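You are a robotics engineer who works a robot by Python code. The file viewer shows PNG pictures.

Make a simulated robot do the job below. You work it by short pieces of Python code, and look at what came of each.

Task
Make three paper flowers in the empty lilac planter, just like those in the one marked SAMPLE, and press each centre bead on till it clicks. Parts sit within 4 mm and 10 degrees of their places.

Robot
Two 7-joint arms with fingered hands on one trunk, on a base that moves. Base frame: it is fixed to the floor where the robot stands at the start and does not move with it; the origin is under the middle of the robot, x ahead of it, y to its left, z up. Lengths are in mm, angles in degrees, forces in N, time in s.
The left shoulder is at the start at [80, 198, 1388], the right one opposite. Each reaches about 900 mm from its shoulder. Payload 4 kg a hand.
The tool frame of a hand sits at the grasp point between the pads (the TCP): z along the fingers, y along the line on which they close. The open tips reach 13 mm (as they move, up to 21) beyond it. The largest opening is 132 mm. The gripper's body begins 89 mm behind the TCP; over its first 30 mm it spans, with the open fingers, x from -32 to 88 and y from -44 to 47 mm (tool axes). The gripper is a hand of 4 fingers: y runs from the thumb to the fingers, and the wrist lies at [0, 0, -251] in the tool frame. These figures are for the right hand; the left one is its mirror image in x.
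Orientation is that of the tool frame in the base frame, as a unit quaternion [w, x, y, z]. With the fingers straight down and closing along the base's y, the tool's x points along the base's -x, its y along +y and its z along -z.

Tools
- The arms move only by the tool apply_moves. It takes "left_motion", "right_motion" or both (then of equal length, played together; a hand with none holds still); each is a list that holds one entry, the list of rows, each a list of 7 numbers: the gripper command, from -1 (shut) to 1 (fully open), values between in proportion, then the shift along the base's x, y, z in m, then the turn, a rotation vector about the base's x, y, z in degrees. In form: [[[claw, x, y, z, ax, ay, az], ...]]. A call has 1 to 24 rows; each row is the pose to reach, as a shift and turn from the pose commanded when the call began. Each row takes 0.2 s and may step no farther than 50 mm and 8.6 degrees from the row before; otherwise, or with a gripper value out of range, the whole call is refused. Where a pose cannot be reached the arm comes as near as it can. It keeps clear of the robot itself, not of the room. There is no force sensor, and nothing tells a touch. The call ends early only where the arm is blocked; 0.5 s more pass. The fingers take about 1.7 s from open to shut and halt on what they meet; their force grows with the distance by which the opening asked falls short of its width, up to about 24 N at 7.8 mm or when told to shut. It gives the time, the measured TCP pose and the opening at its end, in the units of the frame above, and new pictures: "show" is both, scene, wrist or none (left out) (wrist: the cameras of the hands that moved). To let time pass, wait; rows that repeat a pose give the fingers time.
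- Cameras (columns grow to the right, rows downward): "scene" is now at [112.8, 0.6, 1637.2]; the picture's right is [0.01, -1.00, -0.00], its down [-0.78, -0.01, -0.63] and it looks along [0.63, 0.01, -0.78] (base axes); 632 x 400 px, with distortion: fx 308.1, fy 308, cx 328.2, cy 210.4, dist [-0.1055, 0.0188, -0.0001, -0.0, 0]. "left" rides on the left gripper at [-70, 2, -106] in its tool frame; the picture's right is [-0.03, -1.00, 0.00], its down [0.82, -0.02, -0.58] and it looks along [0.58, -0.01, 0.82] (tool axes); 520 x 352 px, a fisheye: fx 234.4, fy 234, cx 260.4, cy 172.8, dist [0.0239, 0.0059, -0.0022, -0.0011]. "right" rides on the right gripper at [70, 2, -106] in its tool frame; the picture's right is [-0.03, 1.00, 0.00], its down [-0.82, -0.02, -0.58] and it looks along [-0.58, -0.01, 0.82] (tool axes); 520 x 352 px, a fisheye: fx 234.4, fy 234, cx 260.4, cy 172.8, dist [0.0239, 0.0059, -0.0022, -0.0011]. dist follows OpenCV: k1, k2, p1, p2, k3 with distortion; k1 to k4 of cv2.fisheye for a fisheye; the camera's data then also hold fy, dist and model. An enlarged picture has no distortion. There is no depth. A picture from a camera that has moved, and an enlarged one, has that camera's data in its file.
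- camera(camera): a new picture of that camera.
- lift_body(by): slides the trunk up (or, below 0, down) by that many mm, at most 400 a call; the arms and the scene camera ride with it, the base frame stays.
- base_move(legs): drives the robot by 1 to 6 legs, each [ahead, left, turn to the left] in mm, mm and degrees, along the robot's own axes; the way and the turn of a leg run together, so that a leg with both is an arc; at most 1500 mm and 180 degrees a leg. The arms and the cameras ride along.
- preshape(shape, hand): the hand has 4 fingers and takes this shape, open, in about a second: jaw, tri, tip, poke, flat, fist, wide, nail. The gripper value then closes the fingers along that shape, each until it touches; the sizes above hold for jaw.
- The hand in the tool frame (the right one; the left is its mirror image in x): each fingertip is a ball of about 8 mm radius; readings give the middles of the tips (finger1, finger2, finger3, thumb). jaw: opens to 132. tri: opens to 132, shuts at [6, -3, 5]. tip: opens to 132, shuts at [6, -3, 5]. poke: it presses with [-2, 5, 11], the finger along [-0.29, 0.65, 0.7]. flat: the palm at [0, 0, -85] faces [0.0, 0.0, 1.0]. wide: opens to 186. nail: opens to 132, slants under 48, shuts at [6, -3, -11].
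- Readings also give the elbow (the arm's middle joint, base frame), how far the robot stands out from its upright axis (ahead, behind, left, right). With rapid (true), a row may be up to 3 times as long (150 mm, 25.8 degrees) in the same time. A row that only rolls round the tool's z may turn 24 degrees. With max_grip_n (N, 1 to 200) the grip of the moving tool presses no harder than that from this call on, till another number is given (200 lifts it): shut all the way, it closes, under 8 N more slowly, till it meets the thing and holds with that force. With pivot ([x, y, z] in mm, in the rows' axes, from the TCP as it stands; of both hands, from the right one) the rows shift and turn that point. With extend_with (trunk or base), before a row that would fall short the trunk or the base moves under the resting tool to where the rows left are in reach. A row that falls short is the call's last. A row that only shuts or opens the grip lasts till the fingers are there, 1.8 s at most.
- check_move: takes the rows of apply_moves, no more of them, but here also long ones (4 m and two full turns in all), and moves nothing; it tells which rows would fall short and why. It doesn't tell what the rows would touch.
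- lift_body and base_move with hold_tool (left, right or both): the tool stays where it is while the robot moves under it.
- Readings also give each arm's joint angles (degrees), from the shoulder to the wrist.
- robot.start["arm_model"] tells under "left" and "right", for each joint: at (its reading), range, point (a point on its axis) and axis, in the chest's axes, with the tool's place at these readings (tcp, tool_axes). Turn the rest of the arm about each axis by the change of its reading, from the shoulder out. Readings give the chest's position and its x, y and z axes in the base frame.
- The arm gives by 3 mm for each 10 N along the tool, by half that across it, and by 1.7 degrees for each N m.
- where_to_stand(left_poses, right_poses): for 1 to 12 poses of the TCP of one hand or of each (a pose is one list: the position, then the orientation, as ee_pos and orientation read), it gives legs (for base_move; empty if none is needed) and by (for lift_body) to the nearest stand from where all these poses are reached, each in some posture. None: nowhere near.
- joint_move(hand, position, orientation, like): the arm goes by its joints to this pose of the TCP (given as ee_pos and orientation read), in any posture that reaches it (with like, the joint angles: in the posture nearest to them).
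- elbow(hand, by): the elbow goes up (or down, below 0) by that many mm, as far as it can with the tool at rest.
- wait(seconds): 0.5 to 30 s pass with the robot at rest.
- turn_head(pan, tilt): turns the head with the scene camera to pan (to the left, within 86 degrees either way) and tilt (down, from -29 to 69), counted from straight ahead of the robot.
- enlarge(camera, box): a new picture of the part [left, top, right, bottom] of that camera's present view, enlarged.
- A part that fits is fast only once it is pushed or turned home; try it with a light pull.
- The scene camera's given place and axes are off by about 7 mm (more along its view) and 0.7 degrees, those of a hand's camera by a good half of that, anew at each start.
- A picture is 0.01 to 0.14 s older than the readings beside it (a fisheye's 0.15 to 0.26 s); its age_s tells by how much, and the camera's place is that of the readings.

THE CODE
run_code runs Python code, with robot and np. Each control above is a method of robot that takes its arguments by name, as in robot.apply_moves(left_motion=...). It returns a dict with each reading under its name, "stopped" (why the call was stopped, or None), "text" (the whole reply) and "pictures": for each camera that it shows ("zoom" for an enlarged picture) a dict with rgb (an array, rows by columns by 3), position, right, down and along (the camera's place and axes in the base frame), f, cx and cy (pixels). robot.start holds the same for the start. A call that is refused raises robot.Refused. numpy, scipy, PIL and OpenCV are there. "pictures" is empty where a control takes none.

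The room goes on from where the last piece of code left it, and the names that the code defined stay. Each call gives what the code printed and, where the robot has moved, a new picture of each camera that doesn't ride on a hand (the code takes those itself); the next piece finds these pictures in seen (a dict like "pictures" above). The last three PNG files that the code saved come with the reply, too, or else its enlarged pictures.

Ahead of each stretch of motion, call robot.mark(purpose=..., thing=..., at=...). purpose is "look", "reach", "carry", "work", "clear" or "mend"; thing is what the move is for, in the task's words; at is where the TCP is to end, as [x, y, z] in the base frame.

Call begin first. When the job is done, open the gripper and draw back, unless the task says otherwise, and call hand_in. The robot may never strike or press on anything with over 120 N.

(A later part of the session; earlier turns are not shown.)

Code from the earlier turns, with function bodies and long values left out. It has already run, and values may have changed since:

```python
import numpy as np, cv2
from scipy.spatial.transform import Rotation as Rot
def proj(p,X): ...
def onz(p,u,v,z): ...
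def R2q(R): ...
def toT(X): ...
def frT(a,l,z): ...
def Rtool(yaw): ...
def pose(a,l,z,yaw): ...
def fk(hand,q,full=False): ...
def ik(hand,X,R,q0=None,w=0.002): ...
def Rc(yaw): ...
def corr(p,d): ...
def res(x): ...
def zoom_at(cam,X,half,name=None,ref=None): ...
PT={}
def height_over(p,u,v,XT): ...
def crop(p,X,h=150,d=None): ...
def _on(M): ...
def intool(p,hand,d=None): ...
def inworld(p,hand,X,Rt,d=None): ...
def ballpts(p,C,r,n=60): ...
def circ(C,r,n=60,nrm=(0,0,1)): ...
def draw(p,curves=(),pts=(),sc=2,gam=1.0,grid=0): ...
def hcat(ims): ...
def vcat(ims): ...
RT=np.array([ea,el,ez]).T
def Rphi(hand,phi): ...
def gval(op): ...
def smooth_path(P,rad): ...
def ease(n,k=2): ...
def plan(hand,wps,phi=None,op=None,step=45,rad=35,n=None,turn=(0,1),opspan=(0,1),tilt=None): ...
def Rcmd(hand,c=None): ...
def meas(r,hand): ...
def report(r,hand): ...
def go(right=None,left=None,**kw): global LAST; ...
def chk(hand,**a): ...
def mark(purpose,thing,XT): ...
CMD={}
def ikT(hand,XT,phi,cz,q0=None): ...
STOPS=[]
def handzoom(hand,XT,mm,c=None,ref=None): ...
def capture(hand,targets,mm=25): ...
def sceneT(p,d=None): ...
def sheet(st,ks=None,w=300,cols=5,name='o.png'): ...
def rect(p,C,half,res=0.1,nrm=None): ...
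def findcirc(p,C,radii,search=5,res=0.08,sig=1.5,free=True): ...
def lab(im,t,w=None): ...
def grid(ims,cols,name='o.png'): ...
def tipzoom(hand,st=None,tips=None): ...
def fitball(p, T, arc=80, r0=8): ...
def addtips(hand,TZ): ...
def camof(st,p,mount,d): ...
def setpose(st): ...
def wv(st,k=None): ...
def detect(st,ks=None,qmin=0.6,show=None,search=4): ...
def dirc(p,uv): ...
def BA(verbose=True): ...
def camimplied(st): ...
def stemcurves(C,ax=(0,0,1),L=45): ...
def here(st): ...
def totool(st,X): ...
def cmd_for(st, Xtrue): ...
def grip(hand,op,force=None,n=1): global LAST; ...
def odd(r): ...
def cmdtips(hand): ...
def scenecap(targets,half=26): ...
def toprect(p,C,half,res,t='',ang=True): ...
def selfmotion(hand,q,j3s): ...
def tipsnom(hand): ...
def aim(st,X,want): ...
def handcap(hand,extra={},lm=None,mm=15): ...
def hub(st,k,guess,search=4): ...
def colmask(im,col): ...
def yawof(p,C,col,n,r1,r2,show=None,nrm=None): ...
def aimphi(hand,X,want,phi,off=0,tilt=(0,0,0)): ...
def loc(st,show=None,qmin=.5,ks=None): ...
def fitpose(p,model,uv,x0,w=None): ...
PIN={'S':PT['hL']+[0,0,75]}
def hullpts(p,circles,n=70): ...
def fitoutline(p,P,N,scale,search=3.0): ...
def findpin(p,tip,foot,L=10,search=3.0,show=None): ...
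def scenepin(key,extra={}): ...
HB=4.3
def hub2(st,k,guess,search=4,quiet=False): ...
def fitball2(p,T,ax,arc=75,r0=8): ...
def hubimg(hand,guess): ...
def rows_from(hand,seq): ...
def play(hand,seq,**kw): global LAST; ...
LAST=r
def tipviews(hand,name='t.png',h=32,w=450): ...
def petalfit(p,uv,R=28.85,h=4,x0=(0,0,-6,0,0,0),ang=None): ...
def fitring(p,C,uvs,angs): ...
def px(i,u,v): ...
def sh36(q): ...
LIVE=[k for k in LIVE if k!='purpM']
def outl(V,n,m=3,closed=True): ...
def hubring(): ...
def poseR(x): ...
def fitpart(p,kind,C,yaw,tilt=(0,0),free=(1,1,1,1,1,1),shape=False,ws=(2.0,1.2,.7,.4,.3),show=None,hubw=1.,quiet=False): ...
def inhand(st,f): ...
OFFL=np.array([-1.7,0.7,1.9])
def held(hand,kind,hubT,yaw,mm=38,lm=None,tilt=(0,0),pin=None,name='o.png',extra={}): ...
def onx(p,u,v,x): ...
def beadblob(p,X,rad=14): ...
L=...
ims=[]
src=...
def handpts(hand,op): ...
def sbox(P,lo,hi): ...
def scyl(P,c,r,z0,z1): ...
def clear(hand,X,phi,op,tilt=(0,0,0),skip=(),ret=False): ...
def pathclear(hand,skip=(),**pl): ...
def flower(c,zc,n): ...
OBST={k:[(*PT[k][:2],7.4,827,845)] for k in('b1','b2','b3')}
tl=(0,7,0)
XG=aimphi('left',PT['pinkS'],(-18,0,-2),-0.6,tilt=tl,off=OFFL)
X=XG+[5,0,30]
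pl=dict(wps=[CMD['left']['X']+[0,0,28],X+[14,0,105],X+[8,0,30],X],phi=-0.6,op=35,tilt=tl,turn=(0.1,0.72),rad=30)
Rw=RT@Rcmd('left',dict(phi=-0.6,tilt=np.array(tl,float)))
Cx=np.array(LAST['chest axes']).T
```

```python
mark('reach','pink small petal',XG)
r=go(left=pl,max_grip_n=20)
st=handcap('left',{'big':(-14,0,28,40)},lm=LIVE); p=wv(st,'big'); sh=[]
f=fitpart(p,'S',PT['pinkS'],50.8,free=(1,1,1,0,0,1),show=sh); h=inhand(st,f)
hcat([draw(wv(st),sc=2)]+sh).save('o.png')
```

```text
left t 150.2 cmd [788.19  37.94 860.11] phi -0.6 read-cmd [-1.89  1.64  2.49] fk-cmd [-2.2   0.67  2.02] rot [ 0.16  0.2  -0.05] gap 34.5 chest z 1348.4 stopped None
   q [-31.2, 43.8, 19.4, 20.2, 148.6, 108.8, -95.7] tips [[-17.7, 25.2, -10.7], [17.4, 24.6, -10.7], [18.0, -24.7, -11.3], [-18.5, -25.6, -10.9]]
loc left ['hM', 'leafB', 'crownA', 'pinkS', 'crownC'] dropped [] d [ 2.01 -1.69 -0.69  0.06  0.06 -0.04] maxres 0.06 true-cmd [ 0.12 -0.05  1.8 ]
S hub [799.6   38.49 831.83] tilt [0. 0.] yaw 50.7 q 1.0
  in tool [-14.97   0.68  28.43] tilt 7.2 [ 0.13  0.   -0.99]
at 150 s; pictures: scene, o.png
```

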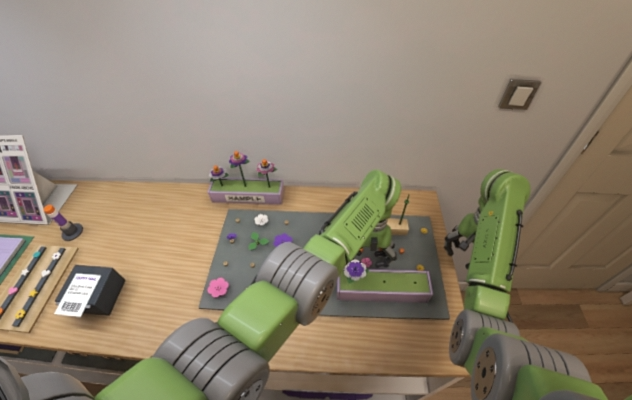

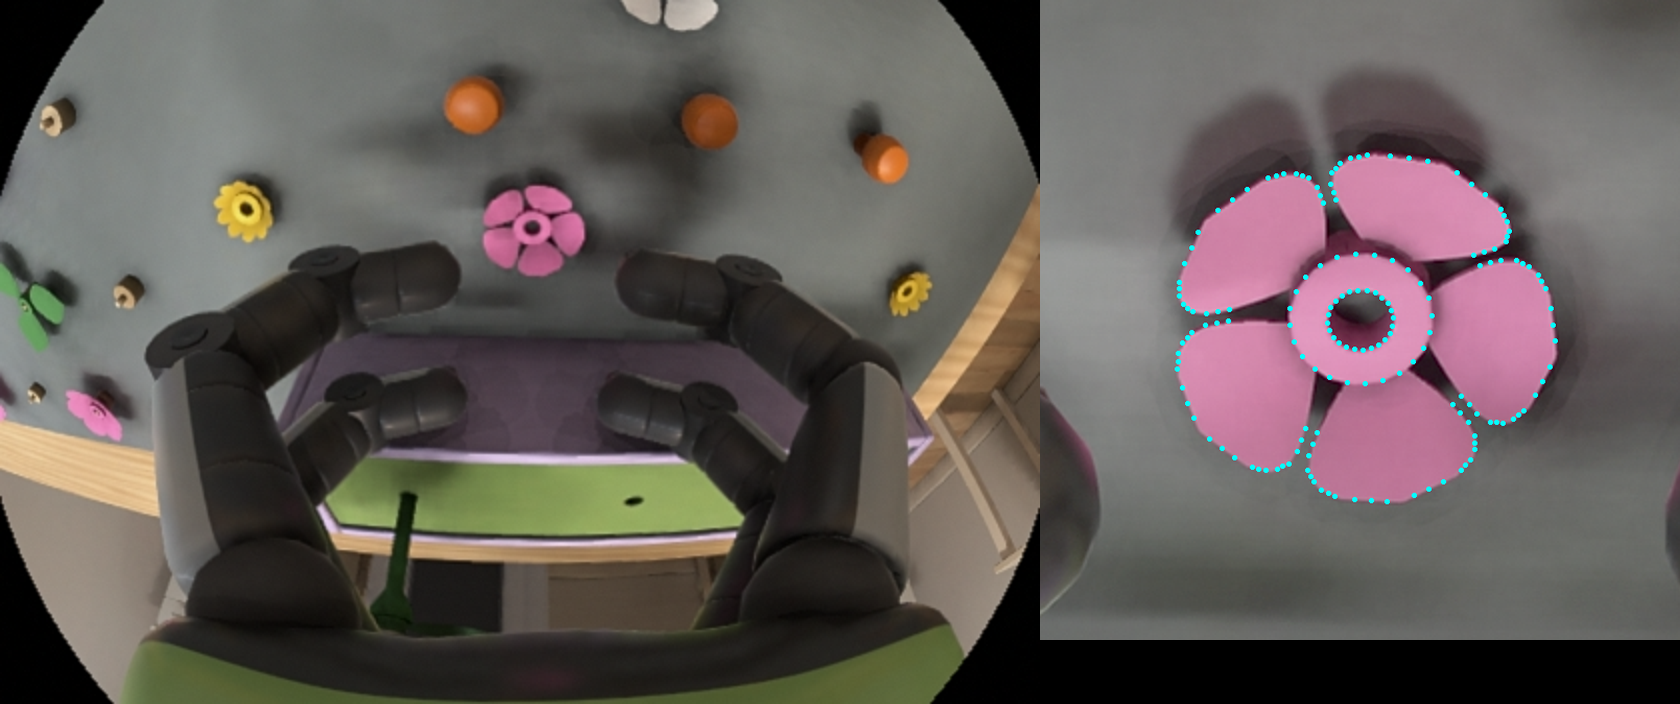

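```python
for b in('b1','b2','b3'): st['z'][b]=handzoom('left',PT[b]+[0,0,10],14)
LIVE=[k for k in LIVE if k!='pinkS']
X=aim(st,f['C'],(-18,0.8,-2.0))+[0.4,0,0]; print(X)
r=play('left',[(X+[3,0,21],-0.6,35),(X+[1,0,10],-0.6,35),(X+[0,0,3],-0.6,35),(X,-0.6,35),(X,-0.6,35),(X,-0.6,35)])
st,f=held('left','S',np.array([-18,0.8,-2.]),50.7,mm=32)
```

```text
[781.77  37.95 830.3 ]
left t 151.5 cmd [781.77  37.95 830.3 ] phi -0.6 read-cmd [-1.86  1.74  2.5 ] fk-cmd [-3.16  1.68  1.14] rot [ 0.16  0.2  -0.05] gap 34.5 chest z 1348.4 stopped None
   q [-31.5, 45.4, 13.5, 20.3, 151.3, 103.1, -92.9] tips [[-17.7, 25.2, -10.7], [17.4, 24.6, -10.7], [18.0, -24.7, -11.3], [-18.5, -25.6, -10.9]]
loc left ['hM', 'pinkM', 'crownA', 'crownC'] dropped [] d [ 0.96 -1.36 -0.7   0.16  0.15 -0.01] maxres 0.08 true-cmd [-0.9   0.37  1.81]
S hub [799.59  38.49 831.94] tilt [ 0.1 -0.2] yaw 50.8 q 1.0
  in tool [-18.58   0.38  -2.21] tilt 7.5 [ 0.13  0.   -0.99]
at 152 s; pictures: scene, o.png
```

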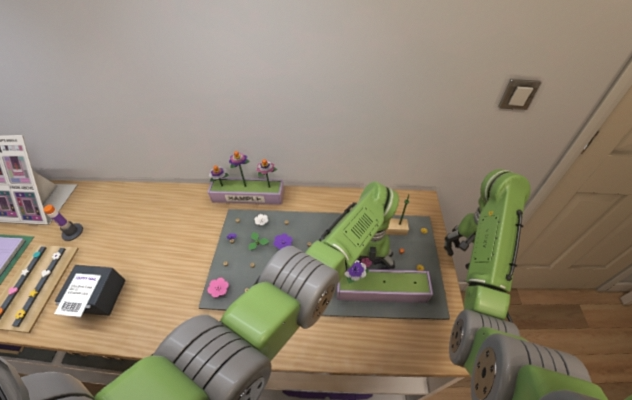

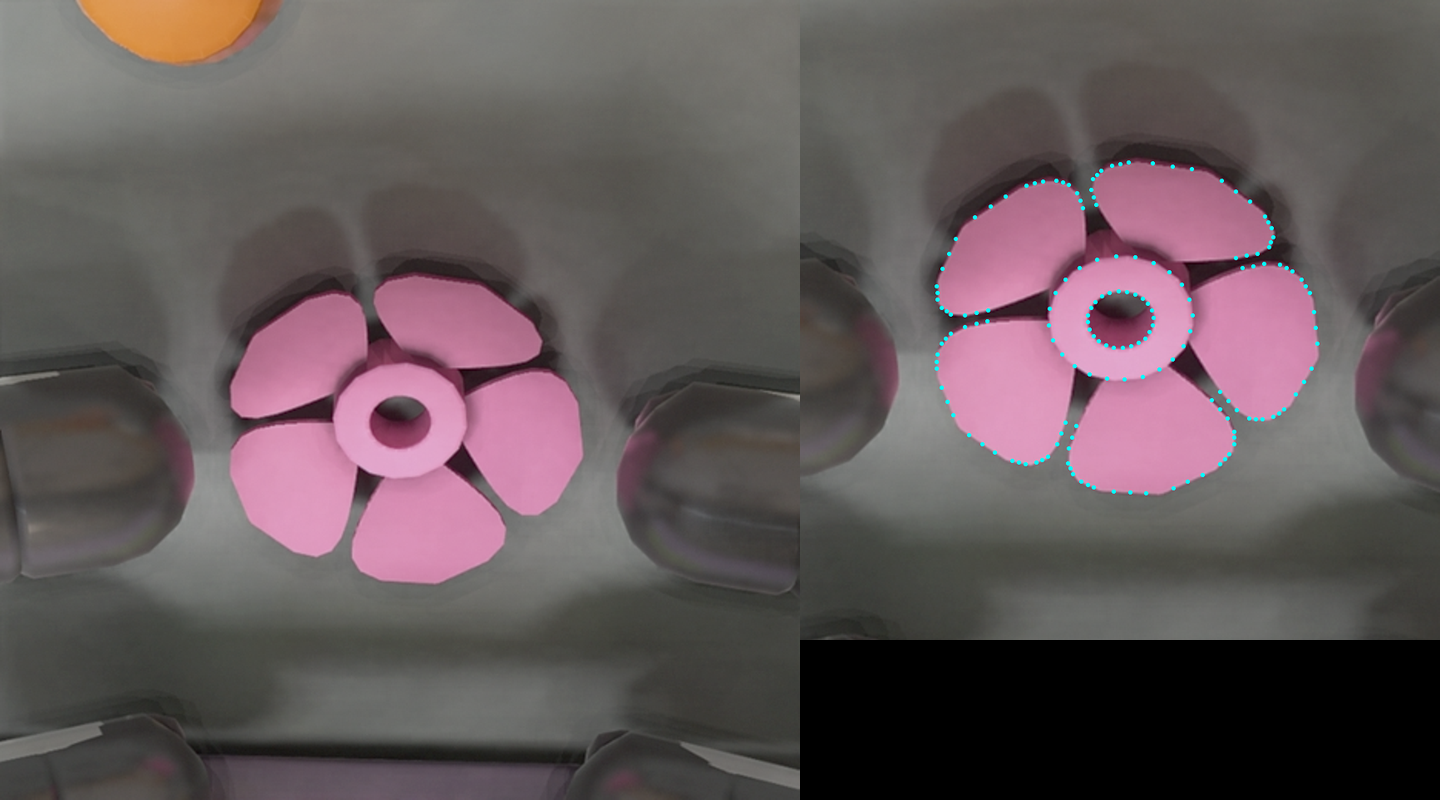

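```python
r=grip('left',14,3,1)
st,f=held('left','S',np.array([-18.5,0.6,-2.]),50.7,mm=32,name='a.png')
X=CMD['left']['X']
if f['q']>.6 and np.abs(f['hubT']-[-18.3,.7,-1.8]).max()<2:
    r=play('left',[(X+[0.3,0,3],-0.6,14),(X+[1,0,8],-0.6,14),(X+[1,0,8],-0.6,14),(X+[1,0,8],-0.6,14)])
    st,f=held('left','S',f['hubT'],f['yaw'],mm=32,tilt=f['x'][3:5])
```

```text
left t 153.0 cmd [781.77  37.95 830.3 ] phi -0.6 read-cmd [-2.14  0.93  2.1 ] fk-cmd [-2.64  1.04  2.28] rot [ 0.06  0.07 -0.05] gap 18.6 chest z 1348.4 stopped None
   q [-31.5, 45.3, 13.7, 20.4, 151.3, 103.2, -92.9] tips [[-18.1, 18.2, -11.2], [17.7, 15.0, -11.9], [17.8, -11.8, -12.1], [-18.3, -20.2, -10.9]]
loc left ['hM', 'pinkM', 'crownA', 'crownC'] dropped [] d [ 1.62 -0.94  0.87  0.11  0.12 -0.02] maxres 0.07 true-cmd [-0.52 -0.01  2.98]
S hub [798.22  36.52 831.88] tilt [1.2 0.2] yaw 46.5 q 0.88
  in tool [-17.03  -1.24  -0.74] tilt 7.0 [ 0.12 -0.02 -0.99]
left t 153.9 cmd [782.77  37.95 838.3 ] phi -0.6 read-cmd [-2.22  0.99  2.6 ] fk-cmd [-2.91  0.76  2.  ] rot [ 0.16  0.2  -0.17] gap 18.1 chest z 1348.4 stopped None
   q [-31.5, 44.2, 15.8, 20.8, 150.4, 105.1, -93.7] tips [[-17.8, 17.0, -10.8], [17.4, 14.3, -11.6], [17.8, -11.8, -12.1], [-18.3, -20.2, -10.9]]
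loc left ['hM', 'pinkM', 'crownA', 'crownC'] dropped [] d [ 1.04 -0.88 -1.69  0.05  0.1   0.05] maxres 0.08 true-cmd [-1.18  0.11  0.91]
S hub [798.16  36.64 837.59] tilt [0.1 5.4] yaw 46.1 q 0.89
  in tool [-16.66  -1.23  -0.48] tilt 1.8 [ 0.03  0.   -1.  ]
at 154 s; pictures: scene, a.png, o.png
```

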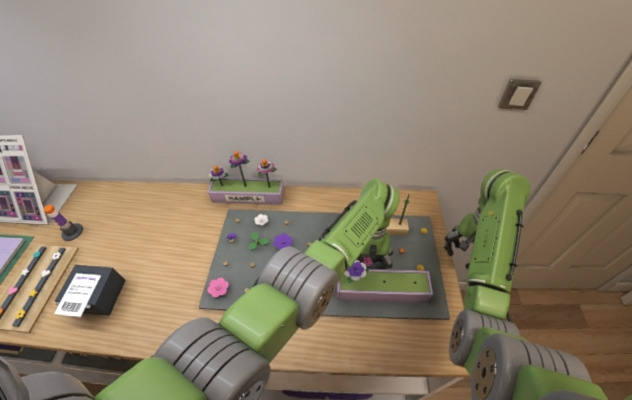

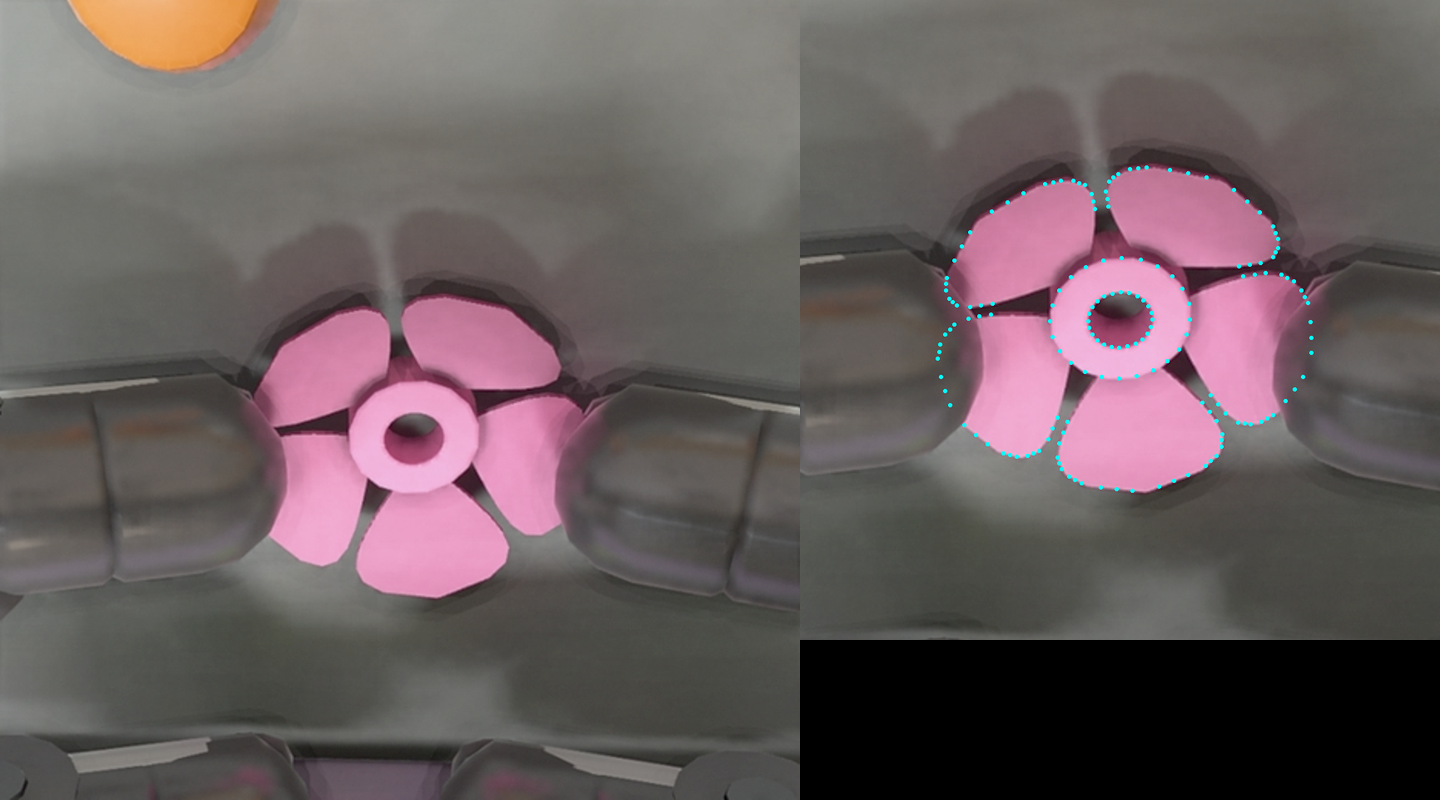

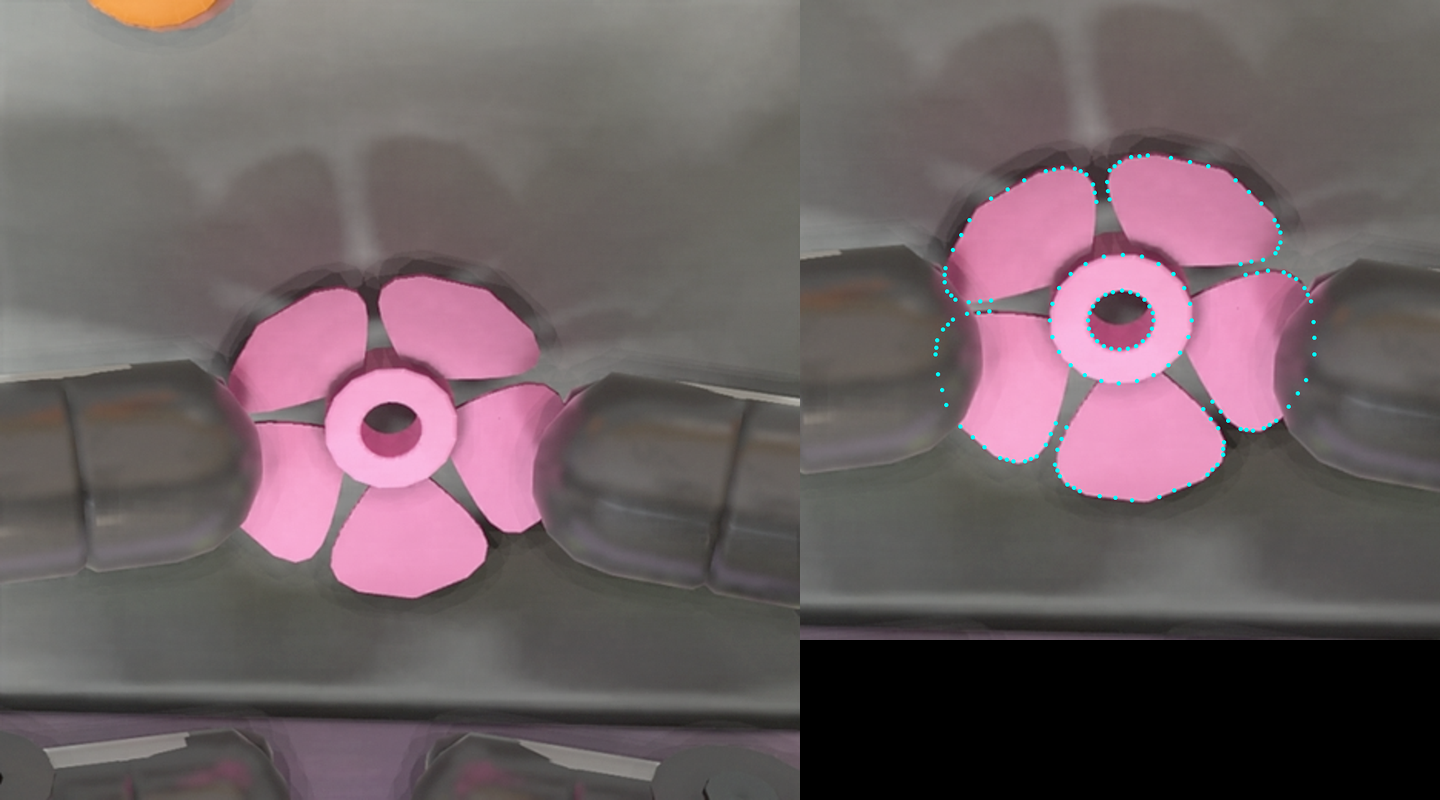

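```python
hubT=f['hubT']; PIN['S']=np.array([720.0,80.0,951.7]); ph=-0.6+(71.4-f['yaw']%72); print(ph)
X=aimphi('left',PIN['S']+[0,0,HB+4],hubT,ph,off=OFFL); X0=CMD['left']['X']
pl=dict(wps=[X0+[9,0,40],X0+[9,0,138],X+[0,0,16],X],phi=ph,tilt=(0,0,0),rad=30,step=32,turn=(.5,.85))
pathclear('left',skip=['pinkS'],**pl); print(chk('left',**pl))
```

```text
24.73640370263545
9 rows; [(5.9, 'planter', 'finger', [784.0, 38.0, 842.0]), (6.3, 'flS', 'finger', [784.0, 38.0, 842.0]), (21.2, 'b1', 'finger', [784.0, 38.0, 842.0]), (25.1, 'b2', 'finger', [784.0, 38.0, 842.0])]
every row is in reach
left fingertips at the last pose, as now bent (base frame): [[713.0, -107.0, 970.0], [677.0, -115.0, 971.0], [681.0, -141.0, 971.0], [718.0, -143.0, 970.0]]
at 154 s; pictures: scene
```

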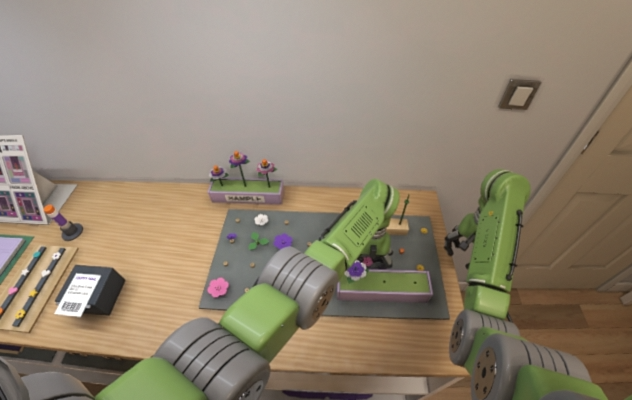

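```python
mark('carry','pink small petal',X-[0,0,12])
r=go(left={**pl,'step':28})
st,f=held('left','S',hubT,71.4,mm=42,pin=PIN['S'])
sh=[]; fm=fitpart(wv(st,'big'),'M',np.array([719.84,79.54,935.58]),29.9,free=(1,1,0,0,0,0),hubw=0,show=sh); sh[0].save('a.png')
```

```text
left t 157.3 cmd [706.05  73.45 957.62] phi 24.7 read-cmd [-2.    0.11  2.38] fk-cmd [-3.36 -0.18  2.34] rot [-0.04  0.11 -0.29] gap 16.3 chest z 1348.1 stopped None
   q [-34.5, -1.9, 71.2, 38.2, 128.2, 137.1, -84.0] tips [[-17.8, 17.0, -10.8], [18.2, 12.6, -12.5], [18.0, -11.4, -11.3], [-17.4, -19.8, -10.0]]
loc left ['pinkM', 'crownC'] dropped [] d [ 0.18 -0.54  0.41 -0.03 -0.01 -0.07] maxres 0.01 true-cmd [-1.82 -0.43  2.79]
S hub [719.35  78.58 960.18] tilt [-0.8  4.3] yaw 69.9 q 0.89
  in tool [-16.07  -1.2    0.21] tilt 4.3 [-0.07 -0.02 -1.  ]
  pin - hub bottom [ 0.97  1.48 -4.19]
M hub [719.79  79.93 935.58] tilt [0. 0.] yaw 29.9 q 0.63
at 157 s; pictures: scene, o.png, a.png
```

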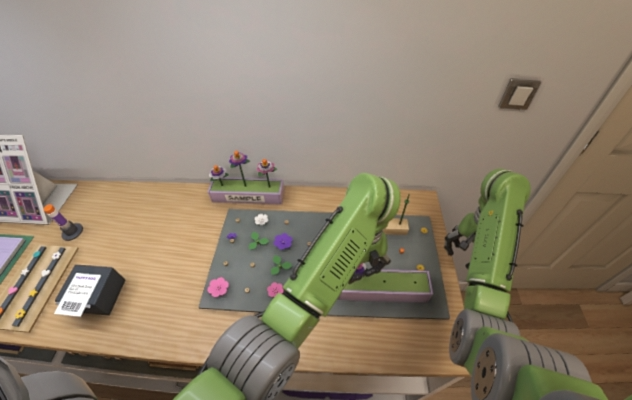

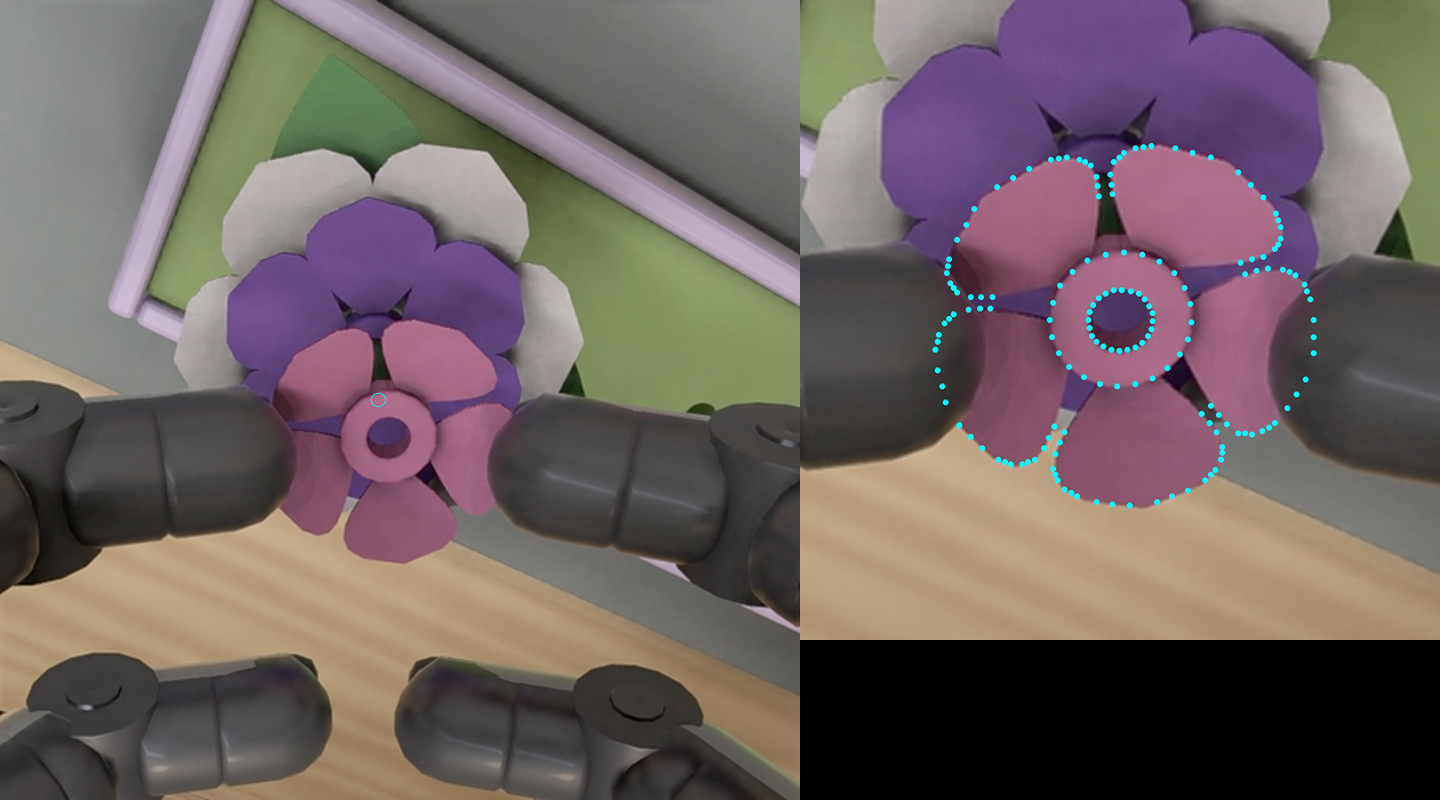

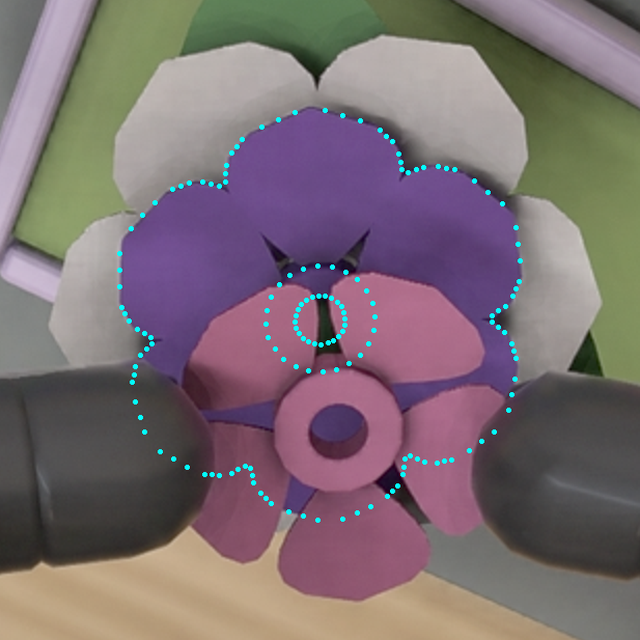

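```python
d=PIN['S']+[-0.05,0.39,0]-f['bot']; X=CMD['left']['X']+[d[0],d[1],0]; hubT=f['hubT']; ph=26
r=play('left',[(X-[0,0,1.5],ph,14),(X-[0,0,4.5],ph,14),(X-[0,0,9],ph,14),(X-[0,0,13],ph,14),(X-[0,0,13],ph,14)])
st,f=held('left','S',hubT,71,mm=42,pin=PIN['S'],tilt=(-1,4))
```

```text
left t 158.4 cmd [706.97  75.32 944.62] phi 26 read-cmd [-0.69  0.24  8.78] fk-cmd [-0.09  0.88  9.37] rot [-0.09 -0.4   0.06] gap 17.8 chest z 1348.6 stopped None
   q [-34.1, -1.8, 69.4, 39.5, 129.2, 135.5, -81.7] tips [[-17.6, 18.5, -11.1], [18.2, 12.6, -12.5], [18.0, -11.4, -11.3], [-17.3, -18.8, -12.1]]
loc left ['pinkM', 'crownC'] dropped [] d [ 0.51 -0.73  0.52 -0.04 -0.02 -0.04] maxres 0.01 true-cmd [-0.18 -0.49  9.3 ]
S hub [721.48  81.03 954.62] tilt [-2.6  5.2] yaw 71.2 q 0.88
  in tool [-15.92  -0.88  -0.64] tilt 6.0 [-0.11 -0.   -0.99]
  pin - hub bottom [-1.09 -0.83  1.36]
at 158 s; pictures: scene, o.png
```

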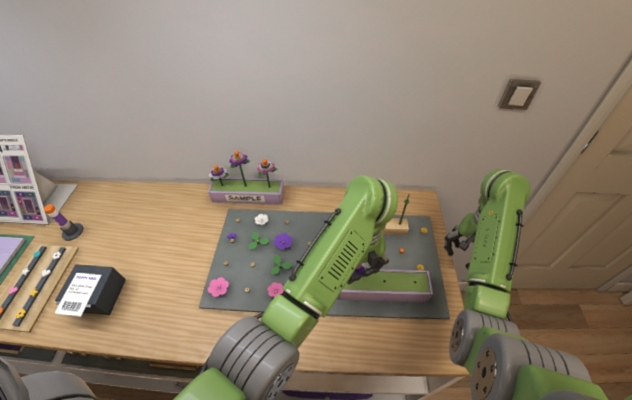

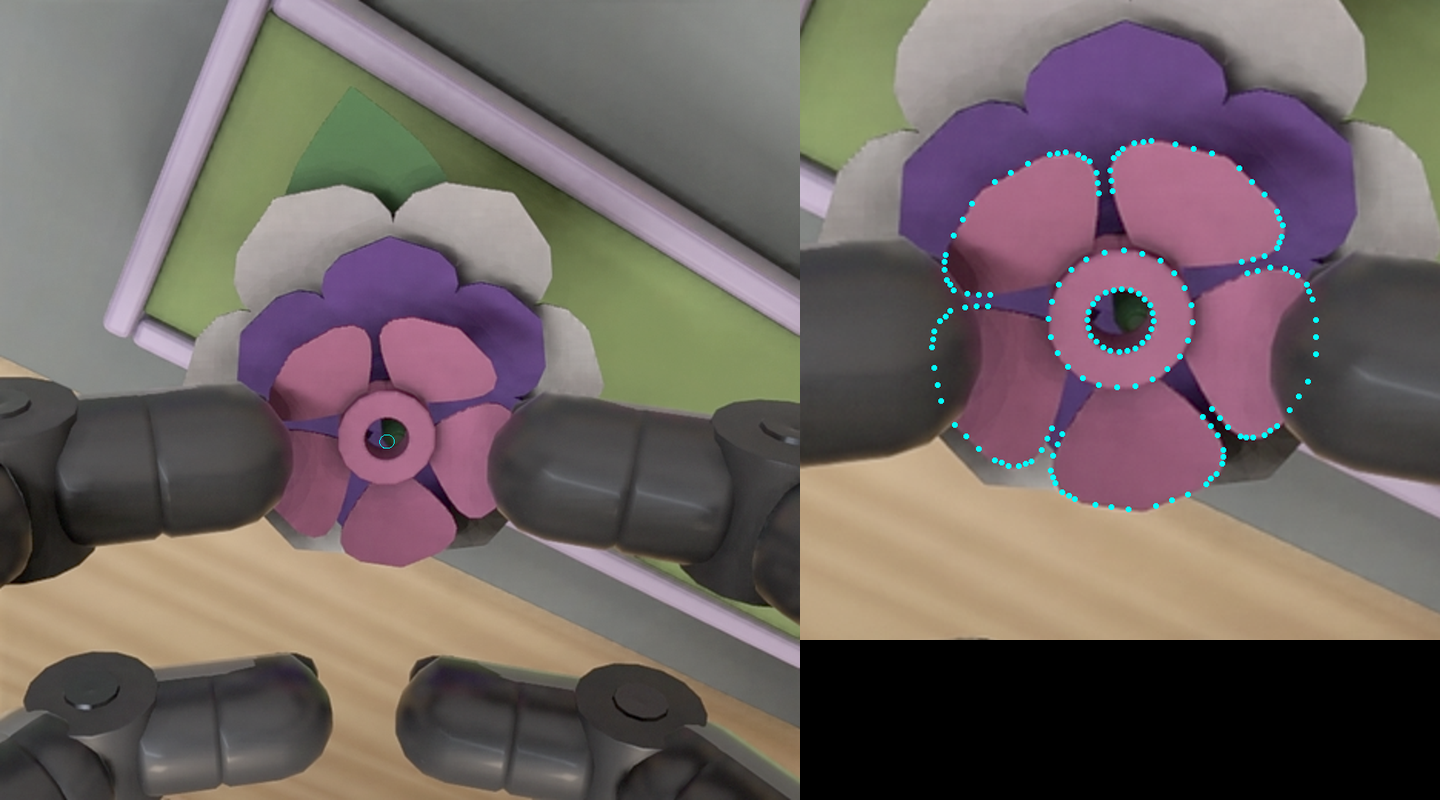

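```python
sh=[]; fm=fitpart(wv(st,'big'),'M',np.array([719.84,79.54,935.58]),29.9,free=(1,1,1,1,1,0),hubw=0,show=sh)
z=handzoom('left',f['C']-[0,0,8],9); q=wv(st,z)
hcat([draw(q,[circ(f['C'],2.62,nrm=f['R'][:,2]),circ(f['bot'],2.62,nrm=f['R'][:,2])],sc=2,gam=.5),sh[0]]).save('o.png')
print(LAST['text'])
```

```text
M hub [719.77  78.7  935.1 ] tilt [-0.5 -0.9] yaw 29.9 q 0.69
time_s: 158.4
left_ee_pos: [699.1, -125.7, 953.4]
left_orientation: [0.003, -0.085, 0.996, -0.002]
left_finger_gap: 17.8
left_shape: nail
left_fingertips: [[-17.6, 18.5, -11.1], [18.2, 12.6, -12.5], [18.0, -11.4, -11.3], [-17.3, -18.8, -12.1]]
left_joint angles: [-34.1, -1.8, 69.4, 39.5, 129.2, 135.5, -81.7]
left_elbow: [500.0, 107.6, 1148.8]
right_ee_pos: [696.4, -428.7, 906.3]
right_orientation: [0.0, 0.509, 0.861, -0.002]
right_finger_gap: 40.1
right_shape: tri
right_fingertips: [[18.4, 27.8, 4.7], [-17.6, 28.2, 5.5], [-17.9, -28.0, 5.3], [18.4, -28.3, 4.9]]
right_joint angles: [18.9, 36.1, -13.9, 90.8, 119.1, 148.7, 56.3]
right_elbow: [450.4, -262.5, 1069.9]
left joints allow a turn about the tool's z of: [100.0, -270.0]
trunk travel left (down, up): [-756.0, 84.0]
robot x, y, heading: [262.8, 64.7, -15.1]
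stands out: [612.0, 275.0, 291.0, 423.0]
chest position: [266.3, 59.2, 1348.6]
chest axes: [[0.9649, -0.2625, -0.0011], [0.2625, 0.9649, 0.001], [0.0008, -0.0013, 1.0]]
head pan, tilt: [0.7, 50.8]
at 158 s; pictures: o.png
```

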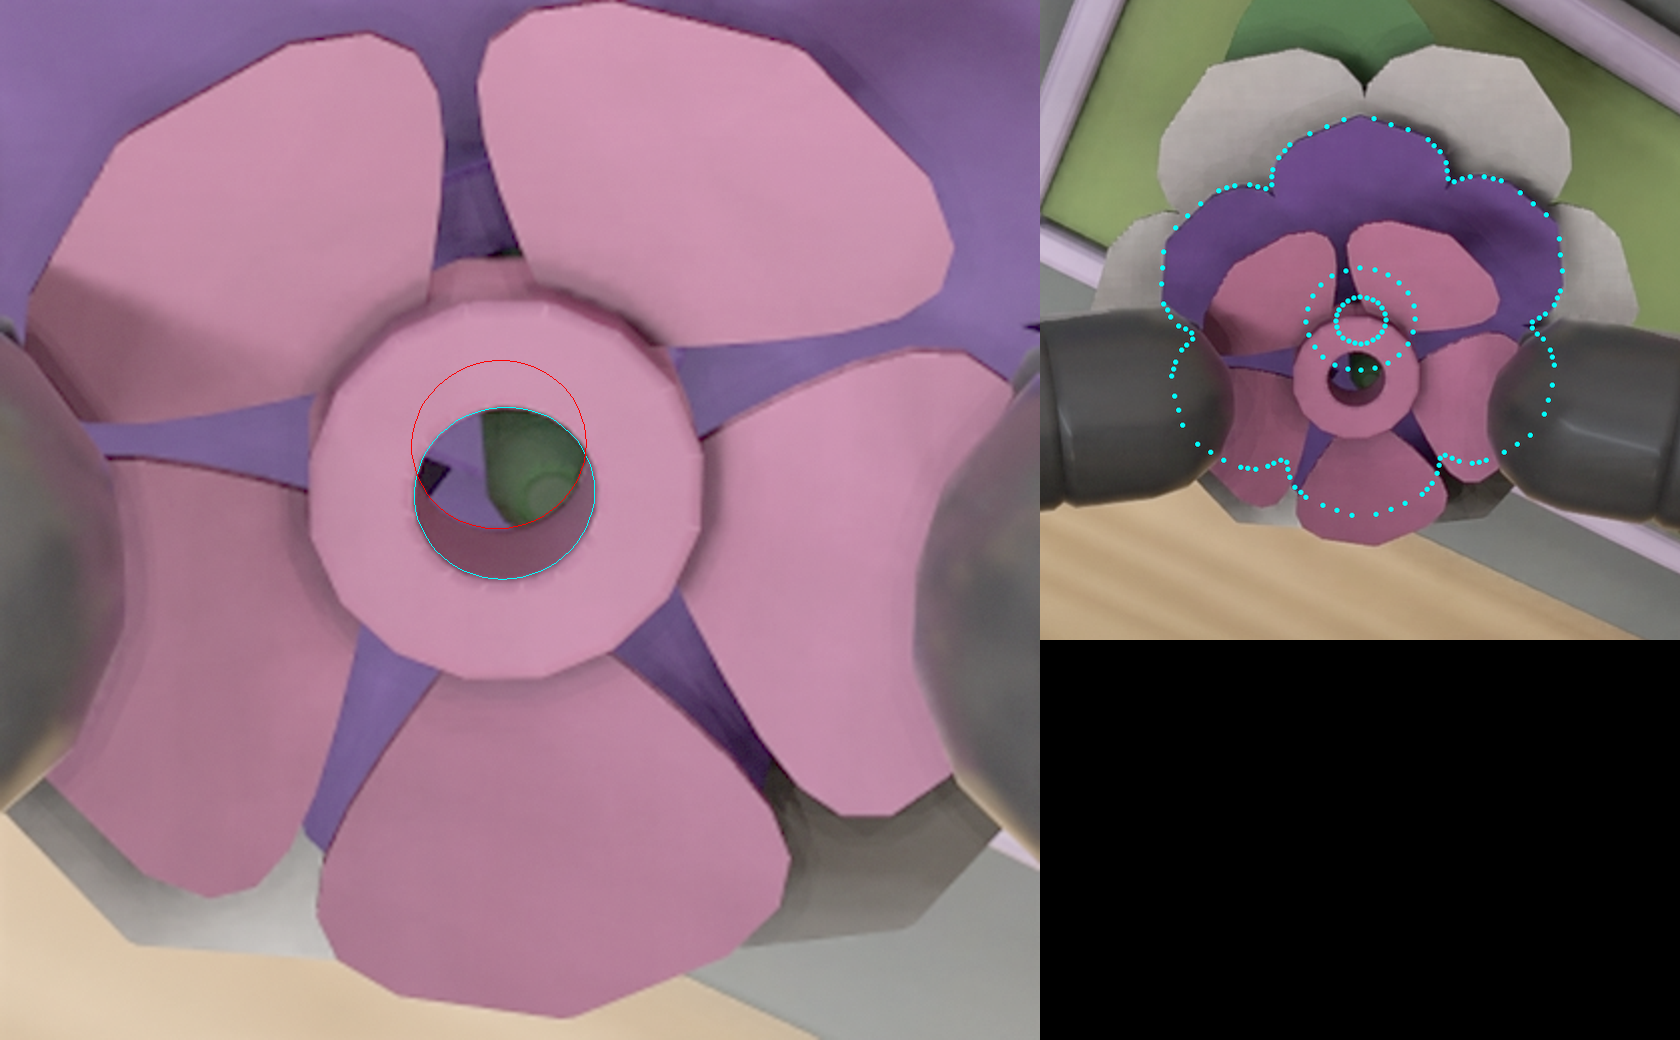

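```python
X=CMD['left']['X']+[0,-0.5,9]; hubT=f['hubT']
mark('mend','pink small petal',X)
r=play('left',[(X-[0,0,4],ph,14),(X,ph,14),(X,ph,14),(X,ph,14)])
st,f=held('left','S',hubT,71,mm=42,pin=PIN['S'],tilt=(-2,5),name='a.png')
def thru(hand,st,f,ref=None,kind=None,yaw=None):
    sh=[]
    if ref is not None: fm=fitpart(wv(st,'big'),kind,ref,yaw,free=(1,1,1,1,1,0),hubw=0,show=sh)
    z=handzoom(hand,f['C']-[0,0,3],9); q=wv(st,z); st['z']['thru']=z
    hcat([draw(q,[circ(f['C'],2.62,nrm=f['R'][:,2]),circ(f['bot'],2.62,nrm=f['R'][:,2])],sc=2,gam=.5)]+sh).save('o.png'); return q
q=thru('left',st,f,np.array([719.84,79.54,935.58]),'M',29.9)
```

```text
left t 159.3 cmd [706.97  74.82 953.62] phi 26 read-cmd [-1.35  0.14  1.28] fk-cmd [-3.21 -0.12  2.09] rot [ 0.    0.   -0.06] gap 16.2 chest z 1348.4 stopped None
   q [-34.2, -1.9, 70.2, 38.9, 128.5, 136.6, -82.4] tips [[-17.5, 16.3, -11.1], [18.2, 12.6, -12.5], [18.0, -11.4, -11.3], [-17.7, -19.0, -10.3]]
loc left ['pinkM', 'crownC'] dropped [] d [-0.19  0.36  0.1   0.02  0.01 -0.01] maxres 0.0 true-cmd [-1.53  0.49  1.38]
S hub [720.36  81.2  954.92] tilt [0.3 2.4] yaw 71.1 q 0.88
  in tool [-16.    -1.24   0.08] tilt 2.4 [-0.03 -0.02 -1.  ]
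  pin - hub bottom [-0.19 -1.23  1.08]
M hub [718.7   79.57 935.23] tilt [-2.2  0.3] yaw 29.9 q 0.66
at 160 s; pictures: scene, a.png, o.png
```

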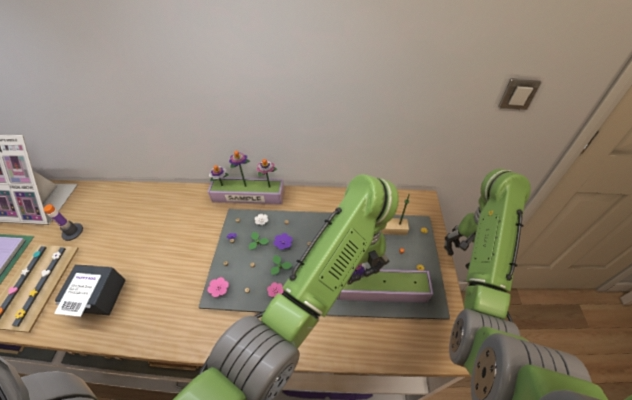

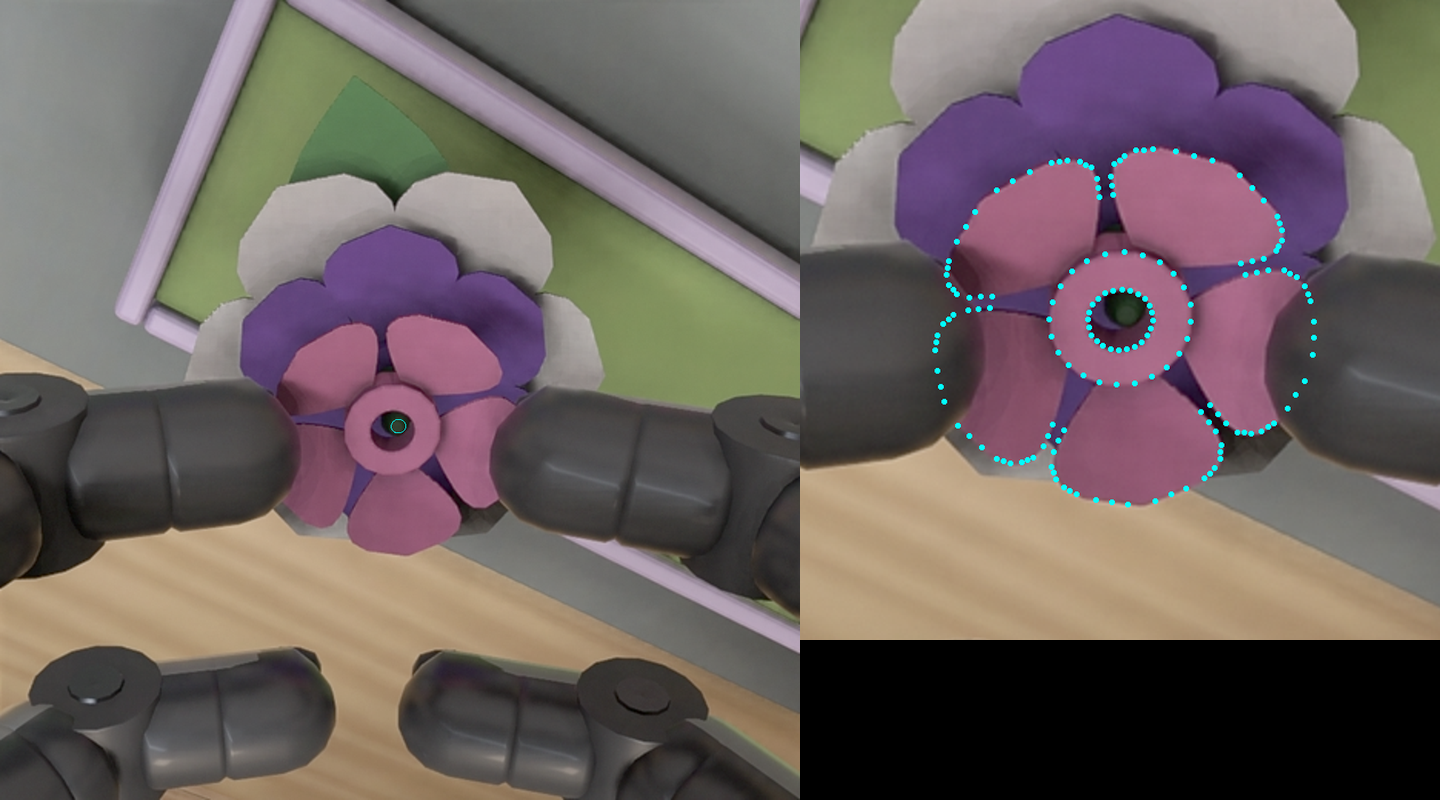

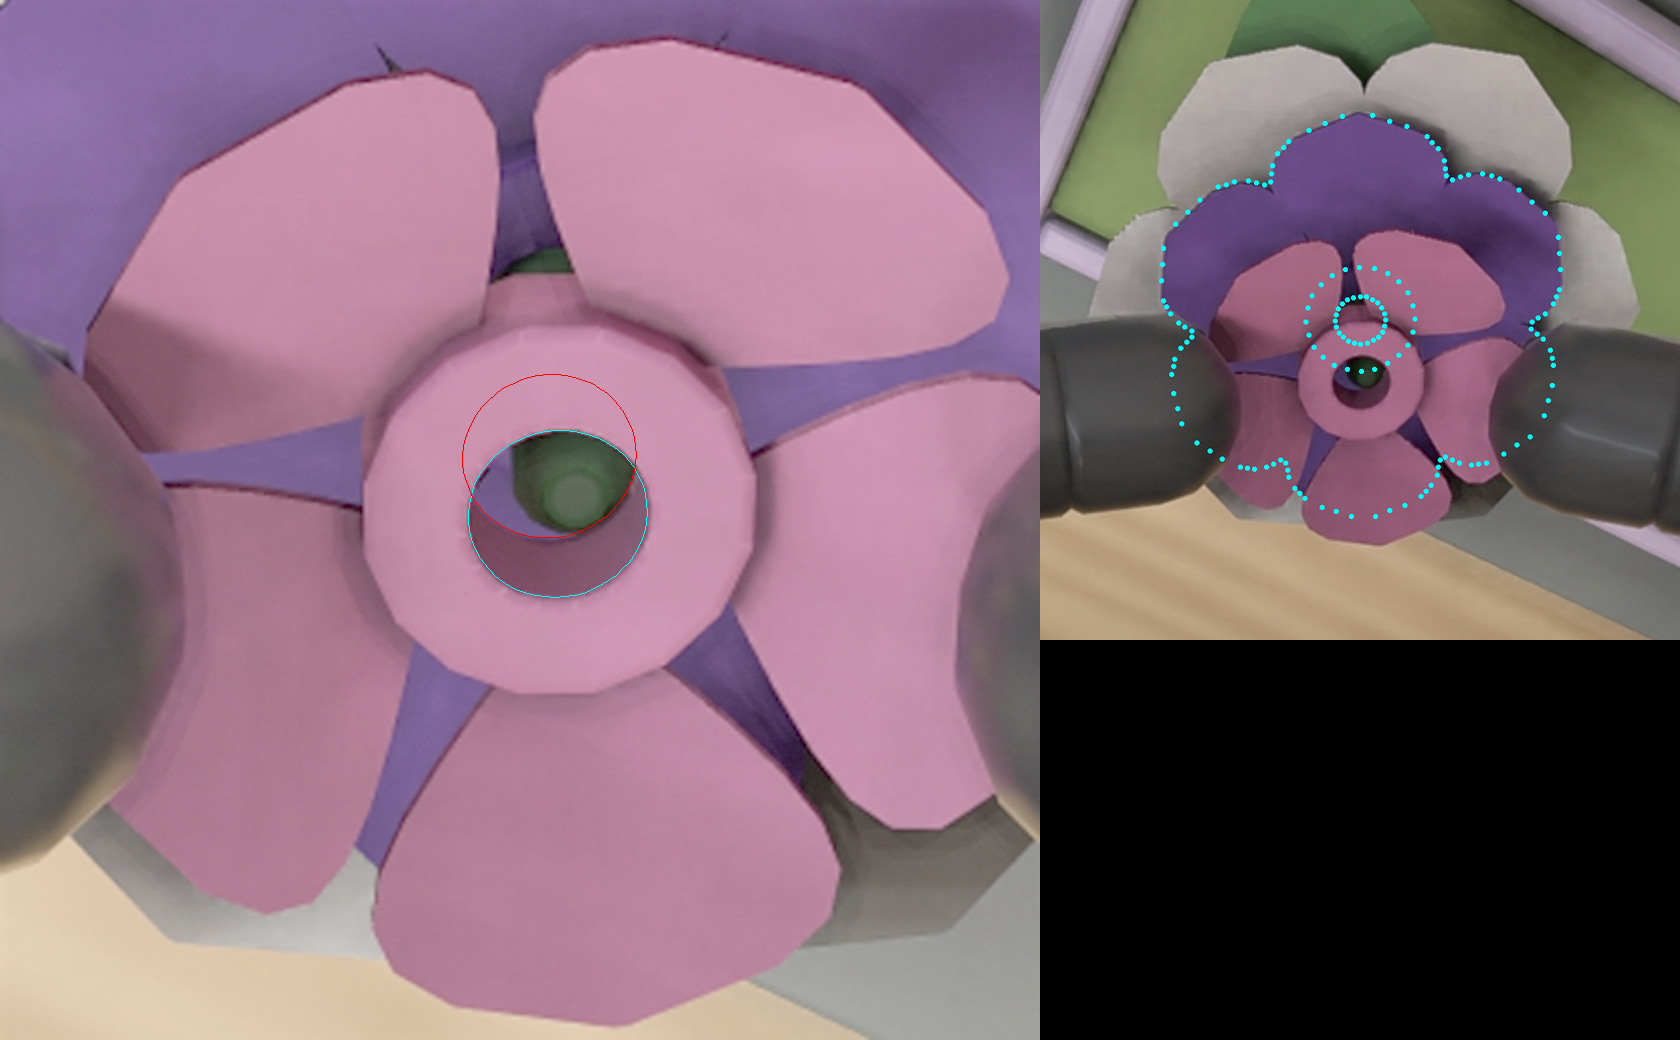

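```python
T=onz(q,575/2-.25,497/2-.25,951.4); d=T-f['bot']; print(T,d)
X=CMD['left']['X']+[d[0],d[1],0]; hubT=f['hubT']
r=play('left',[(X,ph,14),(X-[0,0,1.5],ph,14),(X-[0,0,4],ph,14),(X-[0,0,4],ph,14),(X-[0,0,4],ph,14)])
st,f=held('left','S',hubT,71,mm=42,pin=PIN['S'],tilt=(0,3),name='a.png')
q=thru('left',st,f,np.array([719.84,79.54,935.58]),'M',29.9)
```

```text
[719.71  80.11 951.4 ] [-0.47 -1.11  0.78]
left t 160.6 cmd [706.5   73.71 949.62] phi 26 read-cmd [-2.03  1.64  0.88] fk-cmd [-3.53  0.14  1.97] rot [-0.04  0.11 -0.06] gap 16.0 chest z 1348.5 stopped None
   q [-34.3, -1.9, 69.5, 39.2, 129.0, 136.0, -81.9] tips [[-17.5, 16.3, -11.1], [18.2, 12.6, -12.5], [18.0, -11.4, -11.3], [-17.7, -19.0, -10.3]]
loc left ['pinkM', 'crownC'] dropped [] d [ 0.22  0.02  0.46 -0.   -0.01  0.02] maxres 0.0 true-cmd [-1.81  1.66  1.34]
S hub [719.67  81.27 950.99] tilt [0.3 2.4] yaw 71.2 q 0.88
  in tool [-16.05  -1.26  -0.05] tilt 2.3 [-0.03 -0.02 -1.  ]
  pin - hub bottom [ 0.51 -1.29  5.  ]
M hub [718.51  80.19 935.7 ] tilt [-3.4  3.1] yaw 29.9 q 0.63
at 161 s; pictures: scene, a.png, o.png
```

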